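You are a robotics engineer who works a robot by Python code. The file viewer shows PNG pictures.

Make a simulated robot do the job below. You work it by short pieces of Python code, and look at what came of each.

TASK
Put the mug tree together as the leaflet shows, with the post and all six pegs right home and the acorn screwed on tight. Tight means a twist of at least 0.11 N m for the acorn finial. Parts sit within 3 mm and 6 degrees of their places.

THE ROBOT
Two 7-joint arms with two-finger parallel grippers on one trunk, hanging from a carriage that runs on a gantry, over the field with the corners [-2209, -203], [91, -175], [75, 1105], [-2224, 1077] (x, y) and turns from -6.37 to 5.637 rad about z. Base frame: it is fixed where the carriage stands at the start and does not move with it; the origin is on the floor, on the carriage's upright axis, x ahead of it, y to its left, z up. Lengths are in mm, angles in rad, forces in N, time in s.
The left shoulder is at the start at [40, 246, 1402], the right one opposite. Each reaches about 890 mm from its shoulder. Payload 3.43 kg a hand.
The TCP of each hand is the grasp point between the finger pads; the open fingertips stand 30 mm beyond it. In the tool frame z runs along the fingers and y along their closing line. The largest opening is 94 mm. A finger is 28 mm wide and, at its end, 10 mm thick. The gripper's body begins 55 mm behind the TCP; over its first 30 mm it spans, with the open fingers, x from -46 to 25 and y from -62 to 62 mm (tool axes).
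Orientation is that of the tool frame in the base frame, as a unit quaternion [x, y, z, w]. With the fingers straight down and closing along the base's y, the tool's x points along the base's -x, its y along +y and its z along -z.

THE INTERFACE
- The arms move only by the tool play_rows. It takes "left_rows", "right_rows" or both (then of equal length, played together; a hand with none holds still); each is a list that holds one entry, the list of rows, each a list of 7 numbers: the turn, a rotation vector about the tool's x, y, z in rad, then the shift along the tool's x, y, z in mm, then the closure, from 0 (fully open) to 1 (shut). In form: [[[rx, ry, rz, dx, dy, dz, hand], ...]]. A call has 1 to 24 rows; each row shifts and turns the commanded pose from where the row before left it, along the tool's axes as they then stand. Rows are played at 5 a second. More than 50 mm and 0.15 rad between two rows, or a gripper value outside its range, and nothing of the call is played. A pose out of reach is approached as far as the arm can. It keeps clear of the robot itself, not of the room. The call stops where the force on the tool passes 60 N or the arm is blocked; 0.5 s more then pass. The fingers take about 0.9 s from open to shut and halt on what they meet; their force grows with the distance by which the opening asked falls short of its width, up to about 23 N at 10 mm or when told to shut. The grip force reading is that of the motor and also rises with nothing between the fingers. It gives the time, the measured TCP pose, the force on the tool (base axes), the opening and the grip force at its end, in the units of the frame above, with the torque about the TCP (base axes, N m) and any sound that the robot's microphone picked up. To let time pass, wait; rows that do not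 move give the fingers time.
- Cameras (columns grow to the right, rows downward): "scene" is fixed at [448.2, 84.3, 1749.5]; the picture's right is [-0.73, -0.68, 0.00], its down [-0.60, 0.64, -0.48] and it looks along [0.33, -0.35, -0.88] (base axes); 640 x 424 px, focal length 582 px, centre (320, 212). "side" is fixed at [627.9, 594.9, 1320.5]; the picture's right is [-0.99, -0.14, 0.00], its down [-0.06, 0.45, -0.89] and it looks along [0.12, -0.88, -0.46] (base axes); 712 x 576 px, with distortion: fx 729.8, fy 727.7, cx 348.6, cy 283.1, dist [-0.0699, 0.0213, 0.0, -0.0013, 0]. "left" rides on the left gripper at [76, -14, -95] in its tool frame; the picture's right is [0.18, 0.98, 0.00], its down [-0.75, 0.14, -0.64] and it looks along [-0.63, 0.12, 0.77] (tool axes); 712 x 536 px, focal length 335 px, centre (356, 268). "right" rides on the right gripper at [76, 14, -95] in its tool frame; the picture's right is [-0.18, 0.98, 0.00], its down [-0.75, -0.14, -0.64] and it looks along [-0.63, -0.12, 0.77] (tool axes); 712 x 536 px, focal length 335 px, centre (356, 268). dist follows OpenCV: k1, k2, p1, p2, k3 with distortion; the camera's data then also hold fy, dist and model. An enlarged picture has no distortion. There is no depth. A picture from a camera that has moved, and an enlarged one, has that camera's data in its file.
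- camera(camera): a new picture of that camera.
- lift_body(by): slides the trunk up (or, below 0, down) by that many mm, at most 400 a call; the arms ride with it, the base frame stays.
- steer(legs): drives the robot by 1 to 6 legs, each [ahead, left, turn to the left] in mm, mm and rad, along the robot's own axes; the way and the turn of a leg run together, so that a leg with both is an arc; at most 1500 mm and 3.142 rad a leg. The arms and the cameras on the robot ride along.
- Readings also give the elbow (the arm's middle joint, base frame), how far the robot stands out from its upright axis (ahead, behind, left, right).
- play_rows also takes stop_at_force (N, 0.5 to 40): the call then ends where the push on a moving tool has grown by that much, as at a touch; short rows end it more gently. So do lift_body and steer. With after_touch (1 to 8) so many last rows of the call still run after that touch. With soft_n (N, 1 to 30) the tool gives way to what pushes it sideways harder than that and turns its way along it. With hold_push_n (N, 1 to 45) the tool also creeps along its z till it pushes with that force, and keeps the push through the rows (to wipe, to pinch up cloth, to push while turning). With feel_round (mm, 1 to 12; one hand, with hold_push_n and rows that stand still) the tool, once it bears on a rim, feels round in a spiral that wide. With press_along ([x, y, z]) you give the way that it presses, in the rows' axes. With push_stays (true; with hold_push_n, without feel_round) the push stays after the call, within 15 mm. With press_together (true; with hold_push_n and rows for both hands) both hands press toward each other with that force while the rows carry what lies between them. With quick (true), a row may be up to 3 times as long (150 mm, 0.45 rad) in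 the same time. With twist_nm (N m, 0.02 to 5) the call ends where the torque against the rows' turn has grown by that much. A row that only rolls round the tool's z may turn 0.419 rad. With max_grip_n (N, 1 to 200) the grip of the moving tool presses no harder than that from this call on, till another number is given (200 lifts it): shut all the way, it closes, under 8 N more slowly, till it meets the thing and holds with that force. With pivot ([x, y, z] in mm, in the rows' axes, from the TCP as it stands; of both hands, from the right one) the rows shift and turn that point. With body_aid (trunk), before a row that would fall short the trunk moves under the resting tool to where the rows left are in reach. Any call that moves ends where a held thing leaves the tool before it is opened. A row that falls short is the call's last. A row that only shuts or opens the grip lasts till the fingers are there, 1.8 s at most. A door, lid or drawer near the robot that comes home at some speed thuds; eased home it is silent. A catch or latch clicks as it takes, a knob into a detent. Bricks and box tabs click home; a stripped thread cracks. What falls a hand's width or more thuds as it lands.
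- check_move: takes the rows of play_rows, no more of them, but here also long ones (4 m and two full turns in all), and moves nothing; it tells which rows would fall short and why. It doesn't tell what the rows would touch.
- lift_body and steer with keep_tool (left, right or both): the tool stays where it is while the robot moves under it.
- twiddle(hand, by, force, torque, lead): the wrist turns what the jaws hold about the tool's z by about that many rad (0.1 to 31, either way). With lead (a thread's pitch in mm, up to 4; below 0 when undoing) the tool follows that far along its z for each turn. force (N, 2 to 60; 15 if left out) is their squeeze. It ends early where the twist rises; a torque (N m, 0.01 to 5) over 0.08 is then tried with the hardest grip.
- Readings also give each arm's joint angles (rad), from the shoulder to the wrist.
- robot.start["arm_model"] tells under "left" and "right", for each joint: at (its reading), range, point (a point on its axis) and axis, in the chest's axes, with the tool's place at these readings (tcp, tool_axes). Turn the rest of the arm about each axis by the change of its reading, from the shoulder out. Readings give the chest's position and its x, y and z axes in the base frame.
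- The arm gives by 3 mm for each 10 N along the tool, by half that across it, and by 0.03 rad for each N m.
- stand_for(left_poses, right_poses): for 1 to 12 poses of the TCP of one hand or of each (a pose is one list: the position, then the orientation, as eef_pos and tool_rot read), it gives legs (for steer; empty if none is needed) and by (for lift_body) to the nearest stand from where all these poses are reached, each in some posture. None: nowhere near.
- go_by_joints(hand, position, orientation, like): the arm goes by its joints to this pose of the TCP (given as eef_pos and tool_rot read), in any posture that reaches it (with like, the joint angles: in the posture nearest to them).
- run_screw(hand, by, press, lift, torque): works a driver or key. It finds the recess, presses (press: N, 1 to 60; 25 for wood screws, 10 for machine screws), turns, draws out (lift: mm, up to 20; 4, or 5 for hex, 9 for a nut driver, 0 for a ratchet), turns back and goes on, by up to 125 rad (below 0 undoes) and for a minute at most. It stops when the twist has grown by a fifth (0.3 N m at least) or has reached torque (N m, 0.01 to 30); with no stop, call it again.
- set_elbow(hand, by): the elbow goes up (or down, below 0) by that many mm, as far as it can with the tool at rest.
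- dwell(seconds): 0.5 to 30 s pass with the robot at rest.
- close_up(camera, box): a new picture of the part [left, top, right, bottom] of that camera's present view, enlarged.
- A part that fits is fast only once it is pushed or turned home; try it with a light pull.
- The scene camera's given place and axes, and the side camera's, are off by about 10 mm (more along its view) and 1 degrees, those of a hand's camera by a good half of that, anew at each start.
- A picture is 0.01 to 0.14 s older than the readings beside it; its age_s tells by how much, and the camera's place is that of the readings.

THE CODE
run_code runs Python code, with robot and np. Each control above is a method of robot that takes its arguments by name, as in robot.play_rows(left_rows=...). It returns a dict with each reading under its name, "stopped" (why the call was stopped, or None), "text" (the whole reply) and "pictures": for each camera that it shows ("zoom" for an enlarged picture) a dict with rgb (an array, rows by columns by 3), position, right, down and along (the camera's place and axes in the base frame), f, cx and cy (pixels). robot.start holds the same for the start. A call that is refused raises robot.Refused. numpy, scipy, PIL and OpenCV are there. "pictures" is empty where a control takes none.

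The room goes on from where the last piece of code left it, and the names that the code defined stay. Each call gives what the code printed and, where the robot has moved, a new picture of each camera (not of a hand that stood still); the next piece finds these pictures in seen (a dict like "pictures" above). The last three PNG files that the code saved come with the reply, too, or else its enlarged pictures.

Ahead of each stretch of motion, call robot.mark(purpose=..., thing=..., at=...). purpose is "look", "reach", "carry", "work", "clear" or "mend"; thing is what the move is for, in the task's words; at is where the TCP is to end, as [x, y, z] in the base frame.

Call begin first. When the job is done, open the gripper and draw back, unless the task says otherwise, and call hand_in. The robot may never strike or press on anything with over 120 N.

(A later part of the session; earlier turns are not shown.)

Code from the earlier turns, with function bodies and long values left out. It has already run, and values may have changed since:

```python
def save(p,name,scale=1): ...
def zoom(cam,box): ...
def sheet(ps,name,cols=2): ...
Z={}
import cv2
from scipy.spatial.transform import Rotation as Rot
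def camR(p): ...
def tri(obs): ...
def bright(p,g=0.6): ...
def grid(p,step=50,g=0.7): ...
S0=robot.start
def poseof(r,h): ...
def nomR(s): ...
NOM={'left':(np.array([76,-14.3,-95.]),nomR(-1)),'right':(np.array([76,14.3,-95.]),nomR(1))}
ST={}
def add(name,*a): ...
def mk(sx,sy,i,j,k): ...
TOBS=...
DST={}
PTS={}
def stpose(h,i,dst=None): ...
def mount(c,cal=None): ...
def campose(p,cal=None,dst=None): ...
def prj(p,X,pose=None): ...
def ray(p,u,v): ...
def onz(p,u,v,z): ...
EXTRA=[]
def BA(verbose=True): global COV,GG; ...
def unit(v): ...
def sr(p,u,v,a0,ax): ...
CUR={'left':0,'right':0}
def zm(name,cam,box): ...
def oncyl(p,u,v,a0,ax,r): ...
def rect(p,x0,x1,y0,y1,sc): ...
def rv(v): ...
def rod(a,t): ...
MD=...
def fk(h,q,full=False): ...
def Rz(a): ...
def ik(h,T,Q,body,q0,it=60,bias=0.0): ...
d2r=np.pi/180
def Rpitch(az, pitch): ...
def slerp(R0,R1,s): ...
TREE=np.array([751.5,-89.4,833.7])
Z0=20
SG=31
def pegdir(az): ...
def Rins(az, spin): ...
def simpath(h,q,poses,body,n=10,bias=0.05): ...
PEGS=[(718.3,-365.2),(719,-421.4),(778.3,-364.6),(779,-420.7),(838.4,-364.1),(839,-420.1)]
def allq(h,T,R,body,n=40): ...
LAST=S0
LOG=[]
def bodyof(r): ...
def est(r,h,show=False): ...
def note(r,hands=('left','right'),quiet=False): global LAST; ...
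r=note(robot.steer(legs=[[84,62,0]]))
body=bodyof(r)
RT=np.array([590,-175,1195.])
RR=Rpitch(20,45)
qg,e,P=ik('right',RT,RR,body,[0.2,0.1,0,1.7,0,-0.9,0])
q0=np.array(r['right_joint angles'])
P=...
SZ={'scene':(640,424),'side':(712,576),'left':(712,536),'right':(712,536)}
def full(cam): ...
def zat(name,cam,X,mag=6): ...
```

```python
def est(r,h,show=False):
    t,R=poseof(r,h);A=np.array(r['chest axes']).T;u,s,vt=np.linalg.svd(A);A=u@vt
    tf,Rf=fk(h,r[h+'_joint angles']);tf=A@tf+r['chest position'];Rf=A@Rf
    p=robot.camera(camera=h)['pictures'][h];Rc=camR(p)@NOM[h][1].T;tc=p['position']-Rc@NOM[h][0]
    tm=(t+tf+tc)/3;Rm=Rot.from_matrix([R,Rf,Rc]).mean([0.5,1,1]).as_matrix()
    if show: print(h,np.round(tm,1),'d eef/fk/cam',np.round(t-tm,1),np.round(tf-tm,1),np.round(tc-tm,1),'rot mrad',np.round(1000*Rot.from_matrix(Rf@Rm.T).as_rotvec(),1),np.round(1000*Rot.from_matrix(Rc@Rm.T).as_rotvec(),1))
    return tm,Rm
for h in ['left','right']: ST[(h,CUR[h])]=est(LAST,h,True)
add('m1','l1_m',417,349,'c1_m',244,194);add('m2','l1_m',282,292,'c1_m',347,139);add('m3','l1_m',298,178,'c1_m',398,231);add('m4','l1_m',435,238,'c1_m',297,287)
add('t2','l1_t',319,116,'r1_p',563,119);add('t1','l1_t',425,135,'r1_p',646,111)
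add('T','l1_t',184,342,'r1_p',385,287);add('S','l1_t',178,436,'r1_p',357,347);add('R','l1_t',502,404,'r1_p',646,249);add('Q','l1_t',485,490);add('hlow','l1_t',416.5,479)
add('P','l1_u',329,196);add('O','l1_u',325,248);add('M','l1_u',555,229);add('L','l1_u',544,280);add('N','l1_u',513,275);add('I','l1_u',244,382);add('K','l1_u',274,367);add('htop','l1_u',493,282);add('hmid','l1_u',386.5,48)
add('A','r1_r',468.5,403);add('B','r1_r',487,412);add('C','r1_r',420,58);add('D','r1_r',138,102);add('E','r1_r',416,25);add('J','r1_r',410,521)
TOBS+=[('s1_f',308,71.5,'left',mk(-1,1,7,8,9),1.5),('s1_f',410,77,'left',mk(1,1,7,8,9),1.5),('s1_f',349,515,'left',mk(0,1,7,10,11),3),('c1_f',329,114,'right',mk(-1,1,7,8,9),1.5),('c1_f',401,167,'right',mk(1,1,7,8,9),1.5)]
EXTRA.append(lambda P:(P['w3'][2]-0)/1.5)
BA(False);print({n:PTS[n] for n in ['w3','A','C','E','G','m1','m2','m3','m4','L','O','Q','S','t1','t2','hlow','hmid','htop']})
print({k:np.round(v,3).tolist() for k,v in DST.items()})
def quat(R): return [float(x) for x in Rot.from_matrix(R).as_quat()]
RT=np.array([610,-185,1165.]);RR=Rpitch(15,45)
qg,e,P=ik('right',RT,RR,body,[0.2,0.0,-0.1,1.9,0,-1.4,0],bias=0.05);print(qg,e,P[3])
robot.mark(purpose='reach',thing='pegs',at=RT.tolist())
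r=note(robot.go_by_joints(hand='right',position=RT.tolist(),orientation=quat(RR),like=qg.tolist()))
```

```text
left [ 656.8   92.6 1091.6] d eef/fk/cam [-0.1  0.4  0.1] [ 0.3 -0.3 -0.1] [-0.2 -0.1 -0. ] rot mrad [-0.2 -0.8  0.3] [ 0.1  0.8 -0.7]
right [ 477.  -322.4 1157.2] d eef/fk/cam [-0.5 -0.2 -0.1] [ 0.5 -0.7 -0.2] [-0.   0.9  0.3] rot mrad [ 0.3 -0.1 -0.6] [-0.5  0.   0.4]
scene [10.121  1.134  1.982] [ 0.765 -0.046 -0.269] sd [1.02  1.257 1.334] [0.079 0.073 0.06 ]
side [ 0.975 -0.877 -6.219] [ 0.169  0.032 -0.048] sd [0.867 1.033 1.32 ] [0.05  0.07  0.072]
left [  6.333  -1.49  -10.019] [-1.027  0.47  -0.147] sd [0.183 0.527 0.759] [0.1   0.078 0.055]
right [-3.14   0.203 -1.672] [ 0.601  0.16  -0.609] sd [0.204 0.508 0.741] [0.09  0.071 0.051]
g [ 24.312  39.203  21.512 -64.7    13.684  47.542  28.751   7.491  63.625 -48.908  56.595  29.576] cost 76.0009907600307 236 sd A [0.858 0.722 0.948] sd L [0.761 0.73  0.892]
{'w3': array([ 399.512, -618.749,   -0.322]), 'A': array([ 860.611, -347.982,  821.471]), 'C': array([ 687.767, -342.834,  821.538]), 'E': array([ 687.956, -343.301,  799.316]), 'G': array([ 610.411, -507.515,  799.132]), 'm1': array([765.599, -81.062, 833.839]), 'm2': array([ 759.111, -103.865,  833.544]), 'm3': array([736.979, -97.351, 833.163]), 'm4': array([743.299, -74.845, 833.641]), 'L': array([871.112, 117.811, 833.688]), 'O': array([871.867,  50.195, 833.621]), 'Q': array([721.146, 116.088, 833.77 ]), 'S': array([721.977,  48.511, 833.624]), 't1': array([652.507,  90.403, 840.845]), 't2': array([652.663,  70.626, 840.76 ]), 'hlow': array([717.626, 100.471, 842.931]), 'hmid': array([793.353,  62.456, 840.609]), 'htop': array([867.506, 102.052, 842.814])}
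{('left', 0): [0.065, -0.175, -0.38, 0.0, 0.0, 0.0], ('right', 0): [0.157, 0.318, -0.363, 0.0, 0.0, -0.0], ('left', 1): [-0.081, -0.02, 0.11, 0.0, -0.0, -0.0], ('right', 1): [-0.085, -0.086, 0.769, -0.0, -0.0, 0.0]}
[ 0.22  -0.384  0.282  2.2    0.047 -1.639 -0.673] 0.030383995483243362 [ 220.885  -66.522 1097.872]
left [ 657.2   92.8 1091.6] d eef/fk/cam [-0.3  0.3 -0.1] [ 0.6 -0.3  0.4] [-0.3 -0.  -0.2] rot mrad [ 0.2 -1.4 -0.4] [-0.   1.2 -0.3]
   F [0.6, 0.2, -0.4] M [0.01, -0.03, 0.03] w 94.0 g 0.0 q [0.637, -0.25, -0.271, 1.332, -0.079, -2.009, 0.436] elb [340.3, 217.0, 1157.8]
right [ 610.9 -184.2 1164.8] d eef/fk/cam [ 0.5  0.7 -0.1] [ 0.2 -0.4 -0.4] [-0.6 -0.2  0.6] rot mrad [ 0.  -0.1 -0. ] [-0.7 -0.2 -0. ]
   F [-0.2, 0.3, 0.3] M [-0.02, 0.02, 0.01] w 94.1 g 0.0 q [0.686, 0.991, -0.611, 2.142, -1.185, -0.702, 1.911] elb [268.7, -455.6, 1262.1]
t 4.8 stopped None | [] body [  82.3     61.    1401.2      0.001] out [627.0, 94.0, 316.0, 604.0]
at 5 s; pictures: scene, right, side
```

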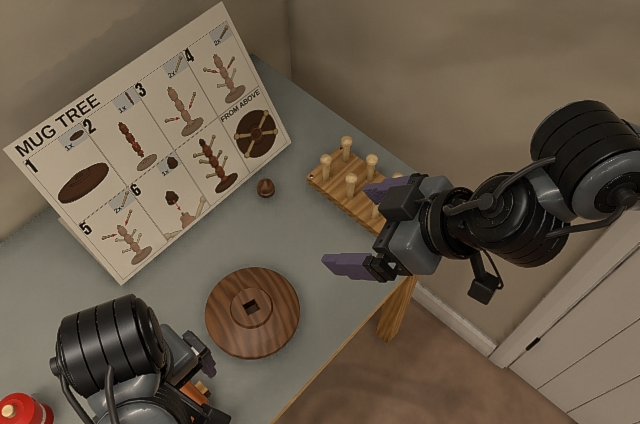

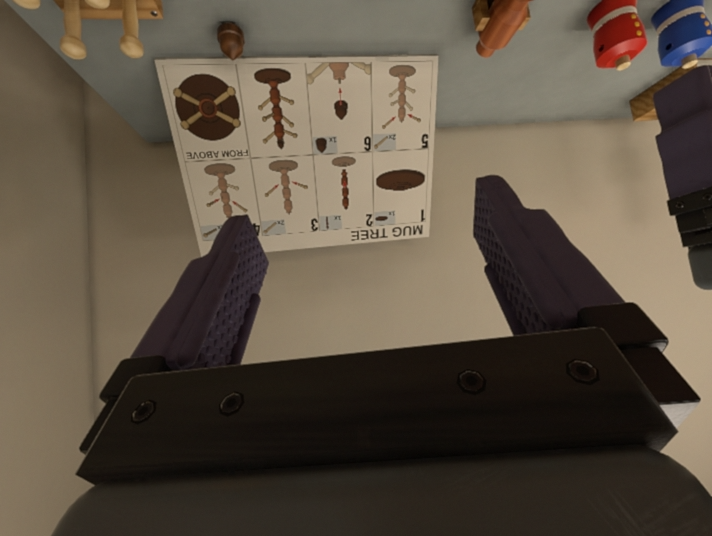

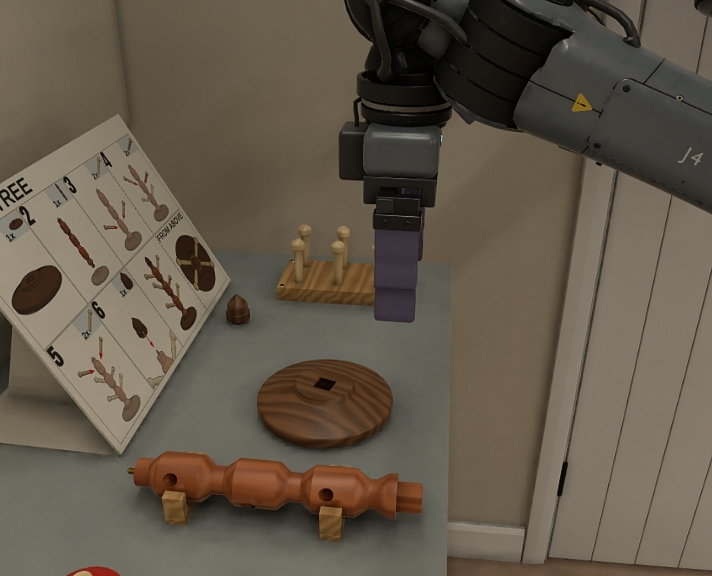

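```python
def swivel(h,q,body,n=14,step=0.12):
    t,R=fk(h,q);T=Rz(body[3])@t+body[:3];R=Rz(body[3])@R
    for sg in [1,-1]:
        qq=np.array(q,float);prev=None
        for i in range(n):
            t,_,P,A=fk(h,qq,True);J=np.r_[np.cross(A,t-P).T/300,A.T];nv=np.linalg.svd(J)[2][-1]
            nv=nv*np.sign(nv[1])*sg if prev is None else nv*np.sign(nv@prev);prev=nv
            qq,e,P=ik(h,T,R,body,qq+nv*step*2)
            if e>1: break
            print(sg,np.round(qq,2),np.round(P[3]))
swivel('right',LAST['right_joint angles'],bodyof(LAST),n=13)
zat('c2_cam','scene',campose(full('right'))[0],5);zm('r2_l','right',[145,20,445,256]);
sheet([grid(Z[k]) for k in ['c2_cam','r2_l']],'a.png')
r=note(robot.set_elbow(hand='right',by=-175),hands=['right'])
```

```text
1 [ 0.81  1.06 -0.78  2.15 -1.1  -0.67  1.95] [ 272. -470. 1289.]
1 [ 0.94  1.11 -0.95  2.16 -1.03 -0.64  1.98] [ 274. -477. 1313.]
1 [ 1.08  1.14 -1.13  2.16 -0.97 -0.62  2.01] [ 277. -481. 1335.]
1 [ 1.23  1.16 -1.31  2.16 -0.91 -0.6   2.03] [ 279. -484. 1354.]
1 [ 1.38  1.17 -1.48  2.17 -0.86 -0.58  2.06] [ 282. -485. 1373.]
1 [ 1.53  1.17 -1.66  2.17 -0.81 -0.57  2.09] [ 285. -484. 1391.]
1 [ 1.68  1.15 -1.84  2.17 -0.76 -0.55  2.11] [ 288. -482. 1410.]
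1 [ 1.82  1.13 -2.02  2.18 -0.7  -0.54  2.14] [ 292. -479. 1430.]
1 [ 1.96  1.09 -2.19  2.18 -0.63 -0.52  2.17] [ 296. -473. 1453.]
1 [ 2.09  1.03 -2.36  2.18 -0.56 -0.51  2.21] [ 301. -464. 1478.]
1 [ 2.21  0.95 -2.52  2.19 -0.47 -0.49  2.26] [ 308. -451. 1506.]
1 [ 2.23  0.93 -2.56  2.19 -0.44 -0.49  2.27] [ 310. -446. 1513.]
1 [ 2.23  0.93 -2.56  2.19 -0.44 -0.49  2.27] [ 310. -446. 1513.]
-1 [ 0.59  0.9  -0.45  2.13 -1.28 -0.74  1.87] [ 269. -442. 1232.]
-1 [ 0.51  0.79 -0.31  2.12 -1.39 -0.79  1.83] [ 269. -419. 1202.]
-1 [ 0.48  0.72 -0.23  2.11 -1.47 -0.83  1.81] [ 270. -402. 1184.]
-1 [ 0.48  0.72 -0.23  2.11 -1.46 -0.83  1.81] [ 270. -403. 1185.]
-1 [ 0.48  0.72 -0.23  2.11 -1.46 -0.83  1.81] [ 270. -403. 1185.]
-1 [ 0.48  0.72 -0.23  2.11 -1.46 -0.83  1.81] [ 270. -403. 1185.]
-1 [ 0.48  0.72 -0.23  2.11 -1.46 -0.83  1.81] [ 270. -403. 1185.]
-1 [ 0.48  0.72 -0.23  2.11 -1.46 -0.83  1.81] [ 270. -403. 1185.]
-1 [ 0.48  0.72 -0.23  2.11 -1.46 -0.83  1.81] [ 270. -403. 1185.]
-1 [ 0.48  0.72 -0.23  2.11 -1.46 -0.83  1.81] [ 270. -403. 1185.]
-1 [ 0.48  0.72 -0.23  2.11 -1.46 -0.83  1.81] [ 270. -403. 1185.]
-1 [ 0.48  0.72 -0.23  2.11 -1.46 -0.83  1.81] [ 270. -403. 1185.]
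-1 [ 0.48  0.72 -0.23  2.11 -1.46 -0.83  1.81] [ 270. -403. 1185.]
right [ 610.6 -185.2 1164.6] d eef/fk/cam [ 0.1 -0.6 -0.1] [ 0.1 -0.  -0.6] [-0.2  0.6  0.7] rot mrad [-0.1  0.6 -0.1] [-0.2 -0.1 -0.8]
   F [0.6, 0.1, -0.7] M [0.0, 0.0, -0.05] w 94.1 g 0.0 q [0.473, 0.726, -0.229, 2.115, -1.449, -0.819, 1.799] elb [266.3, -405.4, 1185.4]
t 6.0 stopped None | ['right hand out of reach, approached as far as the arm can: row 1'] body [  82.3     60.8   1401.6      0.001] out [627.0, 94.0, 316.0, 549.0]
at 6 s; pictures: scene, side, a.png
```

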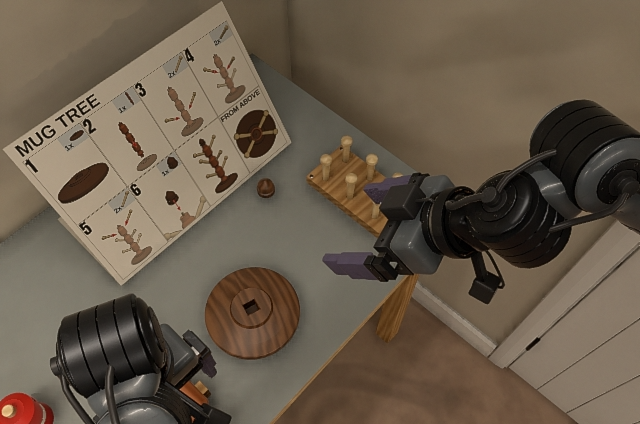

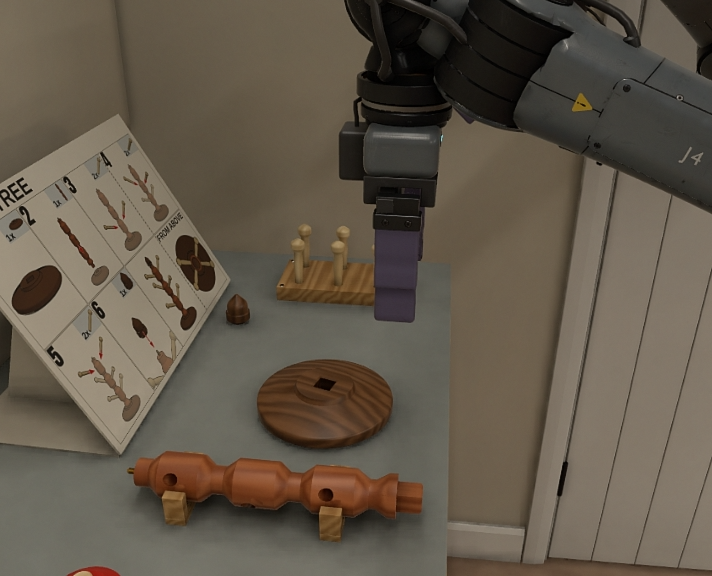

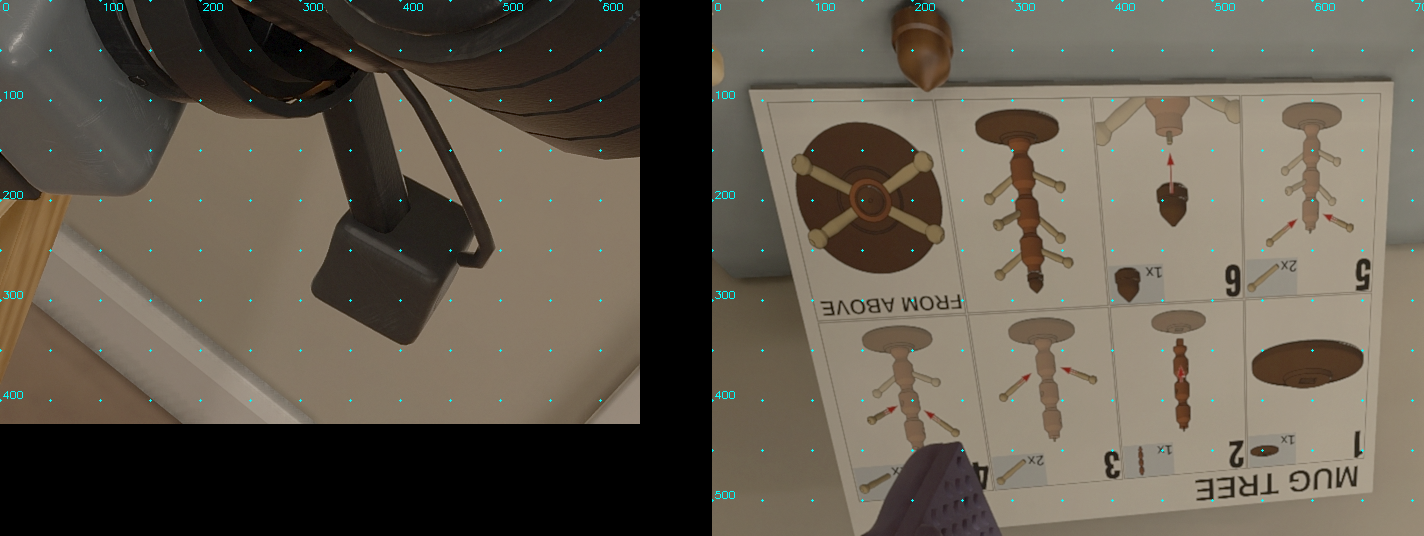

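```python
from scipy.ndimage import gaussian_filter1d
CL={'left':0.0,'right':0.0}
def cl(w): return float(np.clip(1-w/94,0,1))
def now(h): return ST[(h,CUR[h])]
def dense(start,wps,blend=0.06,N=400):
    P=[start]+[(np.array(w[0],float),w[1]) for w in wps]
    L=[max(np.linalg.norm(b[0]-a[0]),300*np.linalg.norm(Rot.from_matrix(b[1]@a[1].T).as_rotvec()),1e-6) for a,b in zip(P,P[1:])]
    c=np.r_[0,np.cumsum(L)];Ts=[];Qs=[]
    for s in np.linspace(0,c[-1],N):
        i=min(np.searchsorted(c,s,side='right')-1,len(L)-1);f=(s-c[i])/L[i]
        Ts.append(P[i][0]+f*(P[i+1][0]-P[i][0]));q=Rot.from_matrix(slerp(P[i][1],P[i+1][1],f)).as_quat()
        if Qs and q@Qs[-1]<0: q=-q
        Qs.append(q)
    X=np.c_[np.array(Ts),np.array(Qs)]
    if len(L)>1 and blend>0:
        Y=np.r_[2*X[0]-X[:0:-1],X,2*X[-1]-X[-2::-1]];X=gaussian_filter1d(Y,blend*N,axis=0)[N-1:2*N-1]
    return X,c[-1]
def plan(h,wps,n=None,c=None,step=40,blend=0.06,start=None,crange=(0,1),ease=0.2):
    start=now(h) if start is None else start
    X,L=dense(start,wps,blend)
    if n is None: n=max(2,int(np.ceil(L/step/(1-ease))))
    u=np.linspace(0,1,401);v=np.minimum(1,np.minimum(u,1-u)/max(ease,1e-6)+0.15);s=np.r_[0,np.cumsum((v[1:]+v[:-1])/2)];s/=s[-1]
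    out=[];c0=CL[h];c1=c0 if c is None else c
    for k in range(1,n+1):
        f=np.interp(k/n,u,s)*(len(X)-1);i=min(int(f),len(X)-2);x=X[i]+(f-i)*(X[i+1]-X[i])
        g=np.clip((k/n-crange[0])/max(crange[1]-crange[0],1e-6),0,1)
        out.append((x[:3],Rot.from_quat(x[3:]).as_matrix(),c0+(c1-c0)*g))
    return out
def torows(h,poses,start=None):
    T,R=now(h) if start is None else start;rows=[]
    for T1,R1,c in poses:
        rows.append([float(x) for x in np.r_[Rot.from_matrix(R.T@R1).as_rotvec(),R.T@(T1-T),c]]);T,R=T1,R1
    return rows
def pack(pl):
    rows={h:torows(h,p) for h,p in pl.items() if p is not None};n=max(len(r) for r in rows.values())
    for h,r in rows.items():
        while len(r)<n: r.append([0,0,0,0,0,0,r[-1][6]])
    return rows
def check(left=None,right=None):
    rows=pack({'left':left,'right':right});r=robot.check_move(**{h+'_rows':[x] for h,x in rows.items()});print('check:',r['text']);return r
def play(left=None,right=None,quiet=False,**kw):
    rows=pack({'left':left,'right':right});r=robot.play_rows(**{h+'_rows':[x] for h,x in rows.items()},**kw)
    for h,x in rows.items(): CL[h]=x[-1][6]
    return note(r,quiet=quiet)
TREE=np.mean([PTS[k] for k in ['m1','m2','m3','m4']],0)
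e1=PTS['m1']+PTS['m2']-PTS['m3']-PTS['m4'];e2=PTS['m1']+PTS['m4']-PTS['m2']-PTS['m3']
MYAW=(np.arctan2(e1[1],e1[0])+np.arctan2(-e2[0],e2[1]))/2/d2r;print(TREE,MYAW)
a0=np.array([652.6,80.6,830.7]);ax=unit([1,0.0115,0])
TILT=12
RP=Rpitch(0.66,90-TILT);GP=a0+132*ax;TP=GP-15*RP[:,2];print(TP)
pl=plan('left',[(TP+[0,0,245],RP)],c=cl(72));pr=plan('right',[([615,-185,1150],Rpitch(15,27))],n=len(pl),c=cl(38))
r=check(pl,pr);print(r.keys())
```

```text
[751.247 -89.281 833.547] -15.8863430793001
[781.473  82.082 845.372]
check: every row is in reach
dict_keys(['stopped', 'text', 'every row is in reach', 'pictures'])
at 6 s; pictures: scene, side
```

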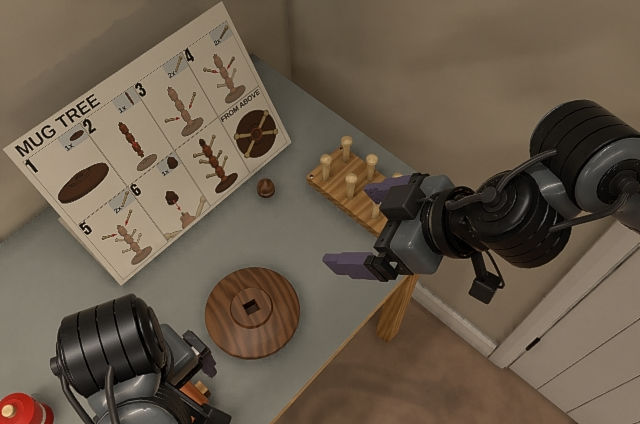

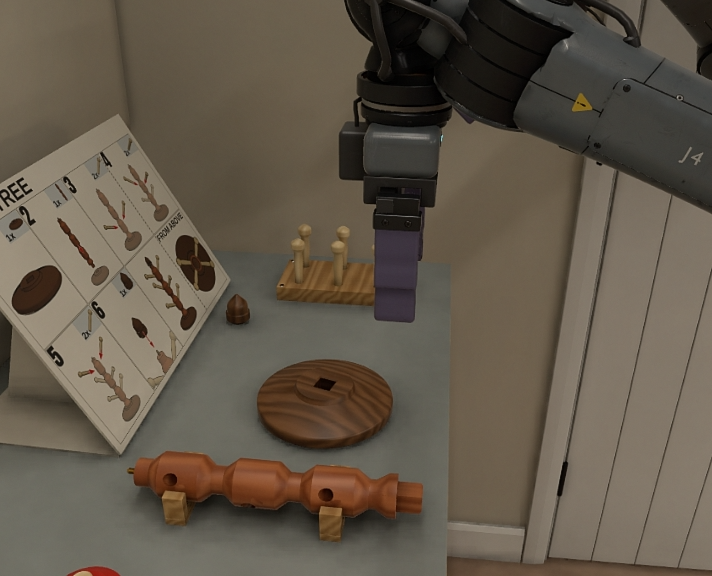

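```python
robot.mark(purpose='reach',thing='post',at=(TP+[0,0,245]).tolist())
r=play(pl,pr)
swivel('right',LAST['right_joint angles'],bodyof(LAST),n=9)
```

```text
left [ 779.7   81.9 1089.4] d eef/fk/cam [ 0.1 -0.5  0.4] [-0.8 -1.1 -0.5] [0.8 1.6 0.2] rot mrad [ 0.8 -0.1 -1. ] [-1.   0.1  0.6]
   F [-0.3, 0.3, -0.3] M [0.02, -0.02, 0.02] w 72.0 g 0.1 q [0.96, -0.255, -0.269, 0.78, -0.058, -1.569, 0.431] elb [403.9, 214.8, 1239.1]
right [ 615.2 -184.9 1149.9] d eef/fk/cam [-0.1  0.9 -0. ] [-0.4 -1.   0.1] [ 0.6  0.  -0.1] rot mrad [ 0.8  0.1 -0.1] [-0.6 -0.5  0.2]
   F [0.2, 1.0, -0.3] M [-0.02, -0.01, -0.05] w 38.1 g 0.1 q [0.024, 0.705, -0.106, 2.197, -0.574, -0.771, 1.03] elb [161.7, -401.3, 1139.3]
t 7.2 stopped None | ["left joints allow a turn about the tool's z of: [4.363, -3.316]", "right joints allow a turn about the tool's z of: [2.443, -4.363]"] body [  81.2     60.7   1400.2      0.001] out [731.0, 94.0, 316.0, 545.0]
1 [ 0.07  0.85 -0.23  2.2  -0.47 -0.75  1.12] [ 168. -435. 1174.]
1 [ 0.14  0.98 -0.37  2.2  -0.38 -0.73  1.2 ] [ 179. -460. 1208.]
1 [ 0.24  1.08 -0.52  2.21 -0.3  -0.72  1.26] [ 190. -477. 1238.]
1 [ 0.37  1.15 -0.69  2.21 -0.24 -0.71  1.32] [ 200. -487. 1264.]
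1 [ 0.51  1.21 -0.87  2.21 -0.18 -0.7   1.36] [ 209. -493. 1285.]
1 [ 0.65  1.24 -1.04  2.21 -0.14 -0.7   1.4 ] [ 217. -497. 1303.]
1 [ 0.81  1.26 -1.22  2.21 -0.1  -0.7   1.43] [ 224. -499. 1318.]
1 [ 0.96  1.28 -1.4   2.21 -0.07 -0.7   1.45] [ 230. -501. 1332.]
1 [ 1.12  1.28 -1.57  2.21 -0.04 -0.7   1.48] [ 236. -501. 1345.]
-1 [ 0.    0.55  0.    2.19 -0.68 -0.8   0.94] [ 154. -362. 1111.]
-1 [ 0.    0.39  0.1   2.19 -0.78 -0.84  0.84] [ 153. -317. 1088.]
-1 [ 0.01  0.23  0.2   2.18 -0.89 -0.88  0.75] [ 157. -268. 1072.]
-1 [ 0.04  0.07  0.3   2.17 -0.99 -0.93  0.65] [ 165. -218. 1064.]
-1 [ 0.08 -0.08  0.41  2.17 -1.08 -0.98  0.55] [ 178. -169. 1065.]
-1 [ 0.14 -0.23  0.52  2.16 -1.17 -1.03  0.45] [ 193. -123. 1074.]
-1 [ 0.21 -0.37  0.64  2.15 -1.25 -1.08  0.36] [ 212.  -82. 1089.]
-1 [ 0.23 -0.4   0.68  2.15 -1.28 -1.1   0.33] [ 217.  -71. 1094.]
-1 [ 0.23 -0.4   0.68  2.15 -1.28 -1.1   0.33] [ 217.  -71. 1094.]
at 7 s; pictures: scene, right, left, side
```

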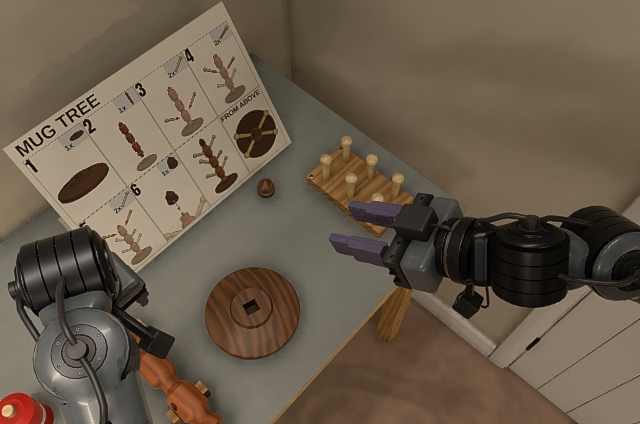

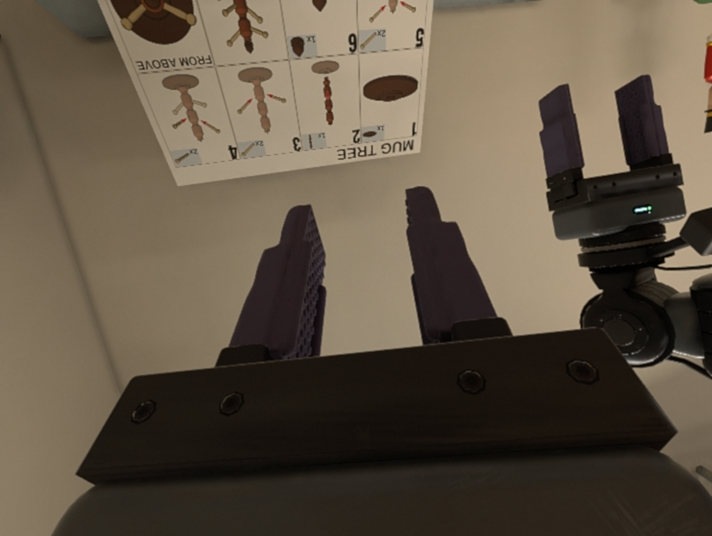

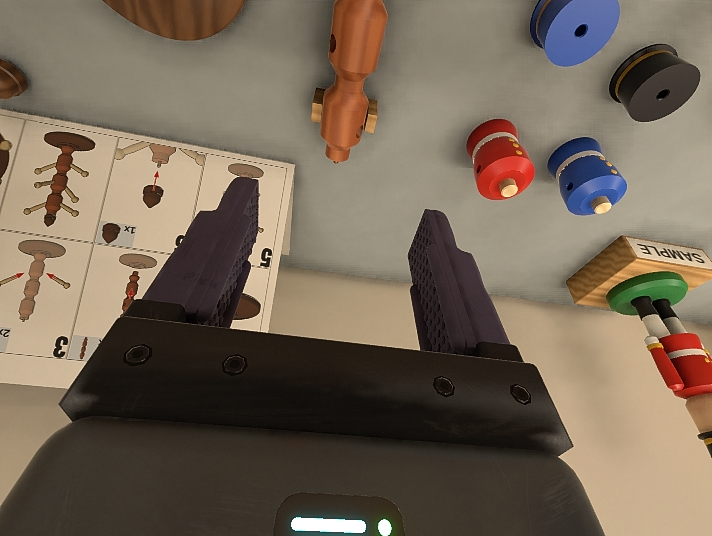

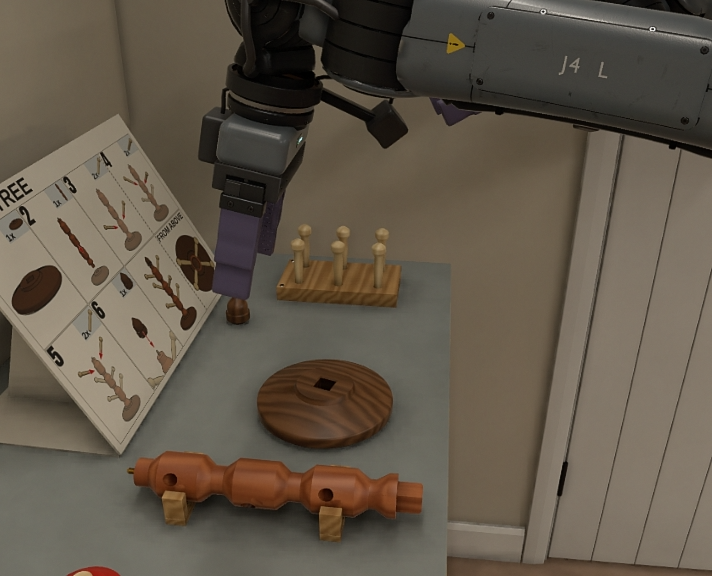

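```python
zm('s3_h','side',[190,70,430,300]);zat('l3_u','left',[880,60,830],4)
p=Z['s3_h'];LS3=CUR['left']
sheet([grid(Z[k]) for k in ['s3_h','l3_u']],'a.png')
robot.mark(purpose='reach',thing='post',at=(TP+[0,0,55]).tolist())
r=note(robot.set_elbow(hand='right',by=-73),hands=['right'])
r=note(robot.lift_body(by=-190))
zat('l4_u','left',[850,82,840],2.5);zat('s4_h','side',[785,82,870],3.5)
PROF=[(0,21),(8.2,21),(20.4,13.8),(26.4,13.8),(39.3,23),(79.5,23),(91.8,13.8),(103.5,13.8),(114.5,23),(155,23),(167,13.8),(178.3,13.8),(189.3,23),(230.4,23),(243,13.8),(256.3,13.8)]
def circ(c,axis,r,n=48):
    u=unit(np.cross(axis,[0.3,0.5,0.81]));v=np.cross(axis,u);t=np.linspace(0,2*np.pi,n,endpoint=False)
    return np.asarray(c)+r*(np.cos(t)[:,None]*u+np.sin(t)[:,None]*v)
def over(p,pts,g=0.7,col=(0,255,0),gr=True,img=None):
    a=(grid(p,g=g) if gr else bright(p,g).copy()) if img is None else img
    for u,v in prj(p,np.vstack(pts)):
        if abs(u)<5000 and abs(v)<5000: cv2.circle(a,(int(round((u-0.5)*16)),int(round((v-0.5)*16))),16,col,-1,cv2.LINE_AA,4)
    return a
def lathe(a0,ax,prof,n=48): return [circ(a0+s*ax,ax,r,n) for s,r in prof]
sheet([over(Z[k],lathe(a0,ax,PROF)) for k in ['l4_u','s4_h']],'b.png')
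```

```text
right [ 615.1 -184.7 1150.1] d eef/fk/cam [-0.3  0.7 -0.4] [-0.1 -0.3  0.9] [ 0.4 -0.3 -0.5] rot mrad [ 0.4 -0.  -0.1] [-0.4  0.2  0.3]
   F [-0.7, 0.2, -0.8] M [0.0, -0.02, 0.04] w 38.1 g 0.2 q [0.009, 0.227, 0.201, 2.18, -0.878, -0.876, 0.738] elb [156.7, -265.2, 1071.9]
t 8.6 stopped None | [] body [  81.8     61.4   1402.1      0.001] out [731.0, 94.0, 316.0, 409.0]
left [780.2  81.9 899.8] d eef/fk/cam [ 0.  -1.   0.2] [-0.3  0.1  0.3] [ 0.3  0.9 -0.6] rot mrad [-0.8 -0.8  1.9] [ 0.4 -0.1 -2.2]
   F [-0.1, 0.7, -0.3] M [-0.02, 0.01, 0.02] w 72.0 g 0.0 q [0.958, -0.253, -0.269, 0.782, -0.063, -1.564, 0.438] elb [408.5, 215.7, 1049.4]
right [ 614.8 -184.9  960.5] d eef/fk/cam [-0.2 -1.4  0.3] [-0.6  0.6  0.8] [ 0.8  0.8 -1.2] rot mrad [ 1.  -0.6  0.2] [-0.5  1.3 -0. ]
   F [0.6, -0.4, -0.4] M [0.04, 0.0, 0.0] w 38.1 g 0.0 q [0.01, 0.225, 0.202, 2.182, -0.883, -0.878, 0.742] elb [155.8, -267.0, 883.0]
t 11.5 stopped None | [] body [  81.4     61.4   1211.9      0.001] out [731.0, 94.0, 316.0, 410.0]
at 12 s; pictures: scene, right, left, side, a.png, b.png
```

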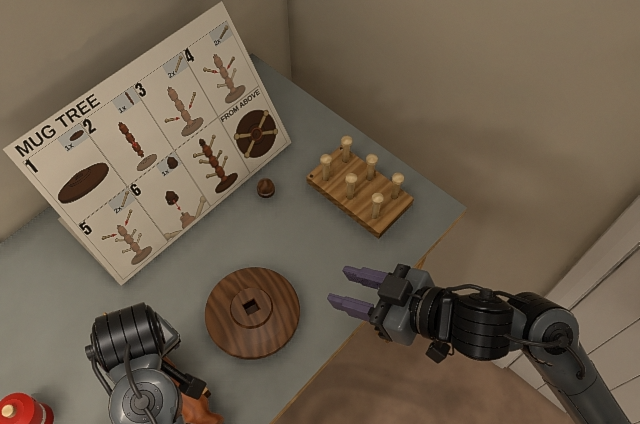

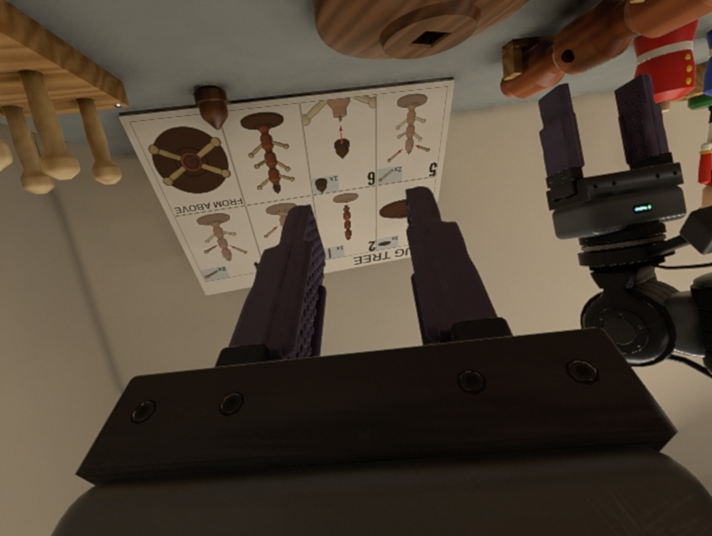

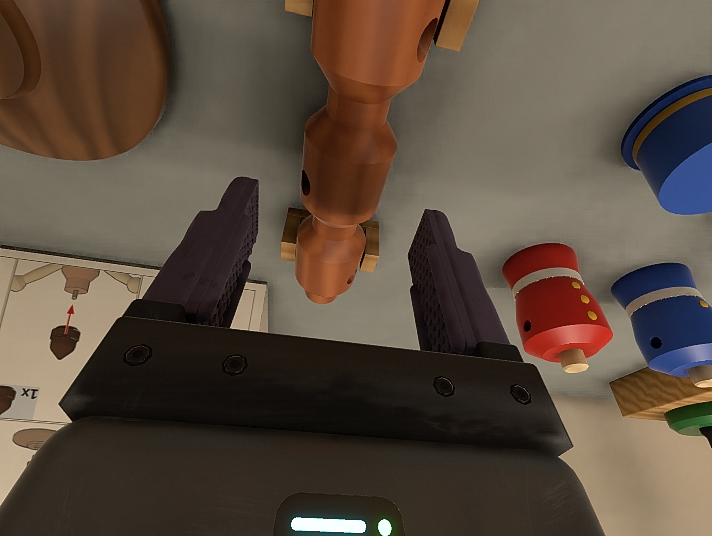

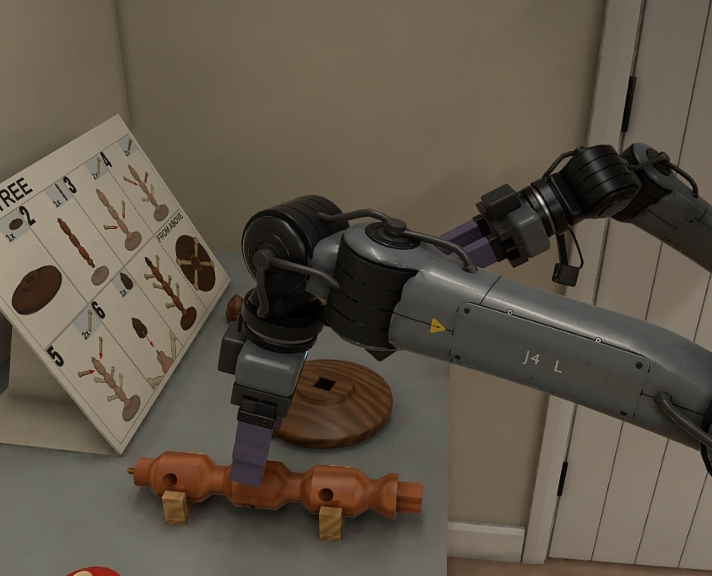

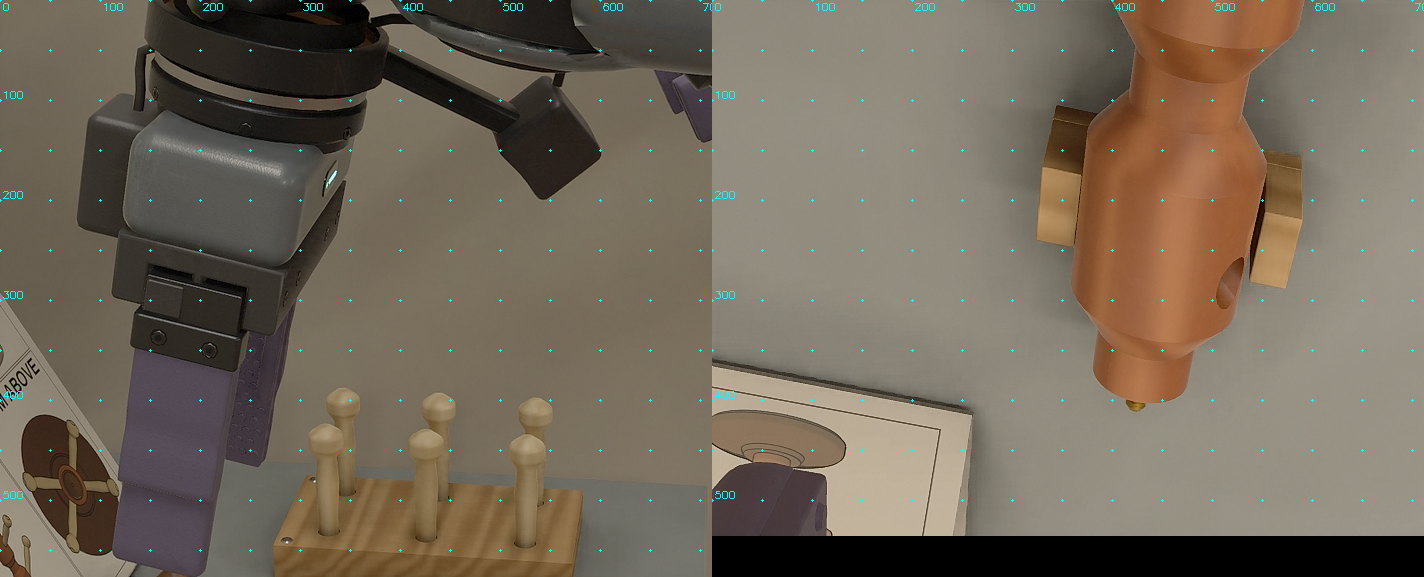

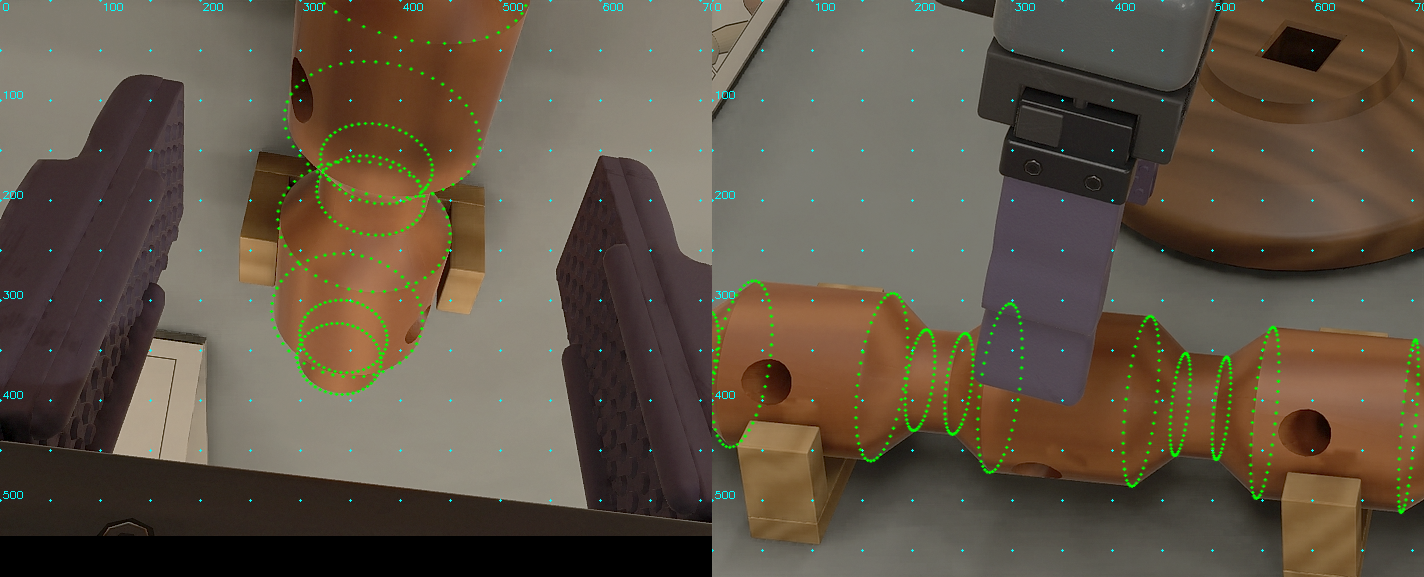

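```python
add('P','l3_u',331,165,'l4_u',240,236);add('O','l3_u',325,239,'l4_u',239,280);add('M','l3_u',590,220,'l4_u',485,273);add('L','l3_u',573,288,'l4_u',471,314);add('N','l3_u',538,281,'l4_u',437,309);add('I','l3_u',228.5,430,'l4_u',173,357);add('K','l3_u',260,414,'l4_u',206,344)
TOBS+=[('s3_h',158.5,337.5,'left',(lambda g:np.array([-g[7],g[8]-11,g[9]])),1.2),('s3_h',209.5,350,'left',(lambda g:np.array([g[7],g[8]-11,g[9]])),1.2),
       ('s4_h',321,167,'left',(lambda g:np.array([-g[7],g[8]-11,g[9]])),1.2),('s4_h',382,183,'left',(lambda g:np.array([g[7],g[8]-11,g[9]])),1.2)]
T,Q=stpose('left',LS3)
for u,v in [(553,75),(602,153),(542,200),(495,135),(390,60)]:
    o,d=ray(Z['s3_h'],u,v);o=Q.T@(o-T);d=Q.T@d;print('cam box',o+d*(-12-o[1])/d[1])
zat('r4_m','right',TREE,6);zm('r4_l','right',[90,70,268,204]);zm('r4_k','right',[400,20,578,154]);zat('s4_r','side',now('right')[0],5)
sheet([grid(Z[k]) for k in ['r4_m','r4_l','r4_k','s4_r']],'a.png')
robot.mark(purpose='reach',thing='post',at=TP.tolist())
pl=plan('left',[(TP,RP)],n=4);pl+=[(TP,RP,1.0)]
check(pl)
r=play(pl)
```

```text
cam box [  83.085  -12.    -132.362]
cam box [ 102.548  -12.    -113.425]
cam box [ 88.5   -12.    -95.143]
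cam box [  70.368  -12.    -111.025]
cam box [  35.342  -12.    -125.308]
check: every row is in reach
left [782.4  82.3 844.6] d eef/fk/cam [ 0.3 -0.9 -0.1] [-0.2 -0.2  0.4] [-0.1  1.1 -0.3] rot mrad [-0.5 -0.2  1.6] [ 0.3  0.3 -1.3]
   F [0.1, 2.0, 1.0] M [0.0, 0.0, -0.05] w 45.6 g 22.3 q [0.969, -0.26, -0.279, 0.609, -0.045, -1.408, 0.44] elb [406.3, 212.9, 1053.8]
right [ 615.  -183.9  960.5] d eef/fk/cam [ 0.1 -0.3  0.7] [-0.5 -0.1 -0.2] [ 0.4  0.4 -0.6] rot mrad [0.6 0.4 1.3] [-0.8  0.  -0.4]
   F [-0.9, 0.8, -0.6] M [-0.03, 0.01, 0.02] w 38.1 g 0.0 q [0.01, 0.225, 0.202, 2.18, -0.883, -0.878, 0.74] elb [155.8, -267.0, 883.0]
t 14.3 stopped None | ["left joints allow a turn about the tool's z of: [4.014, -3.142]"] body [  81.5     61.8   1211.8      0.001] out [734.0, 94.0, 317.0, 409.0]
at 14 s; pictures: scene, left, side, a.png
```

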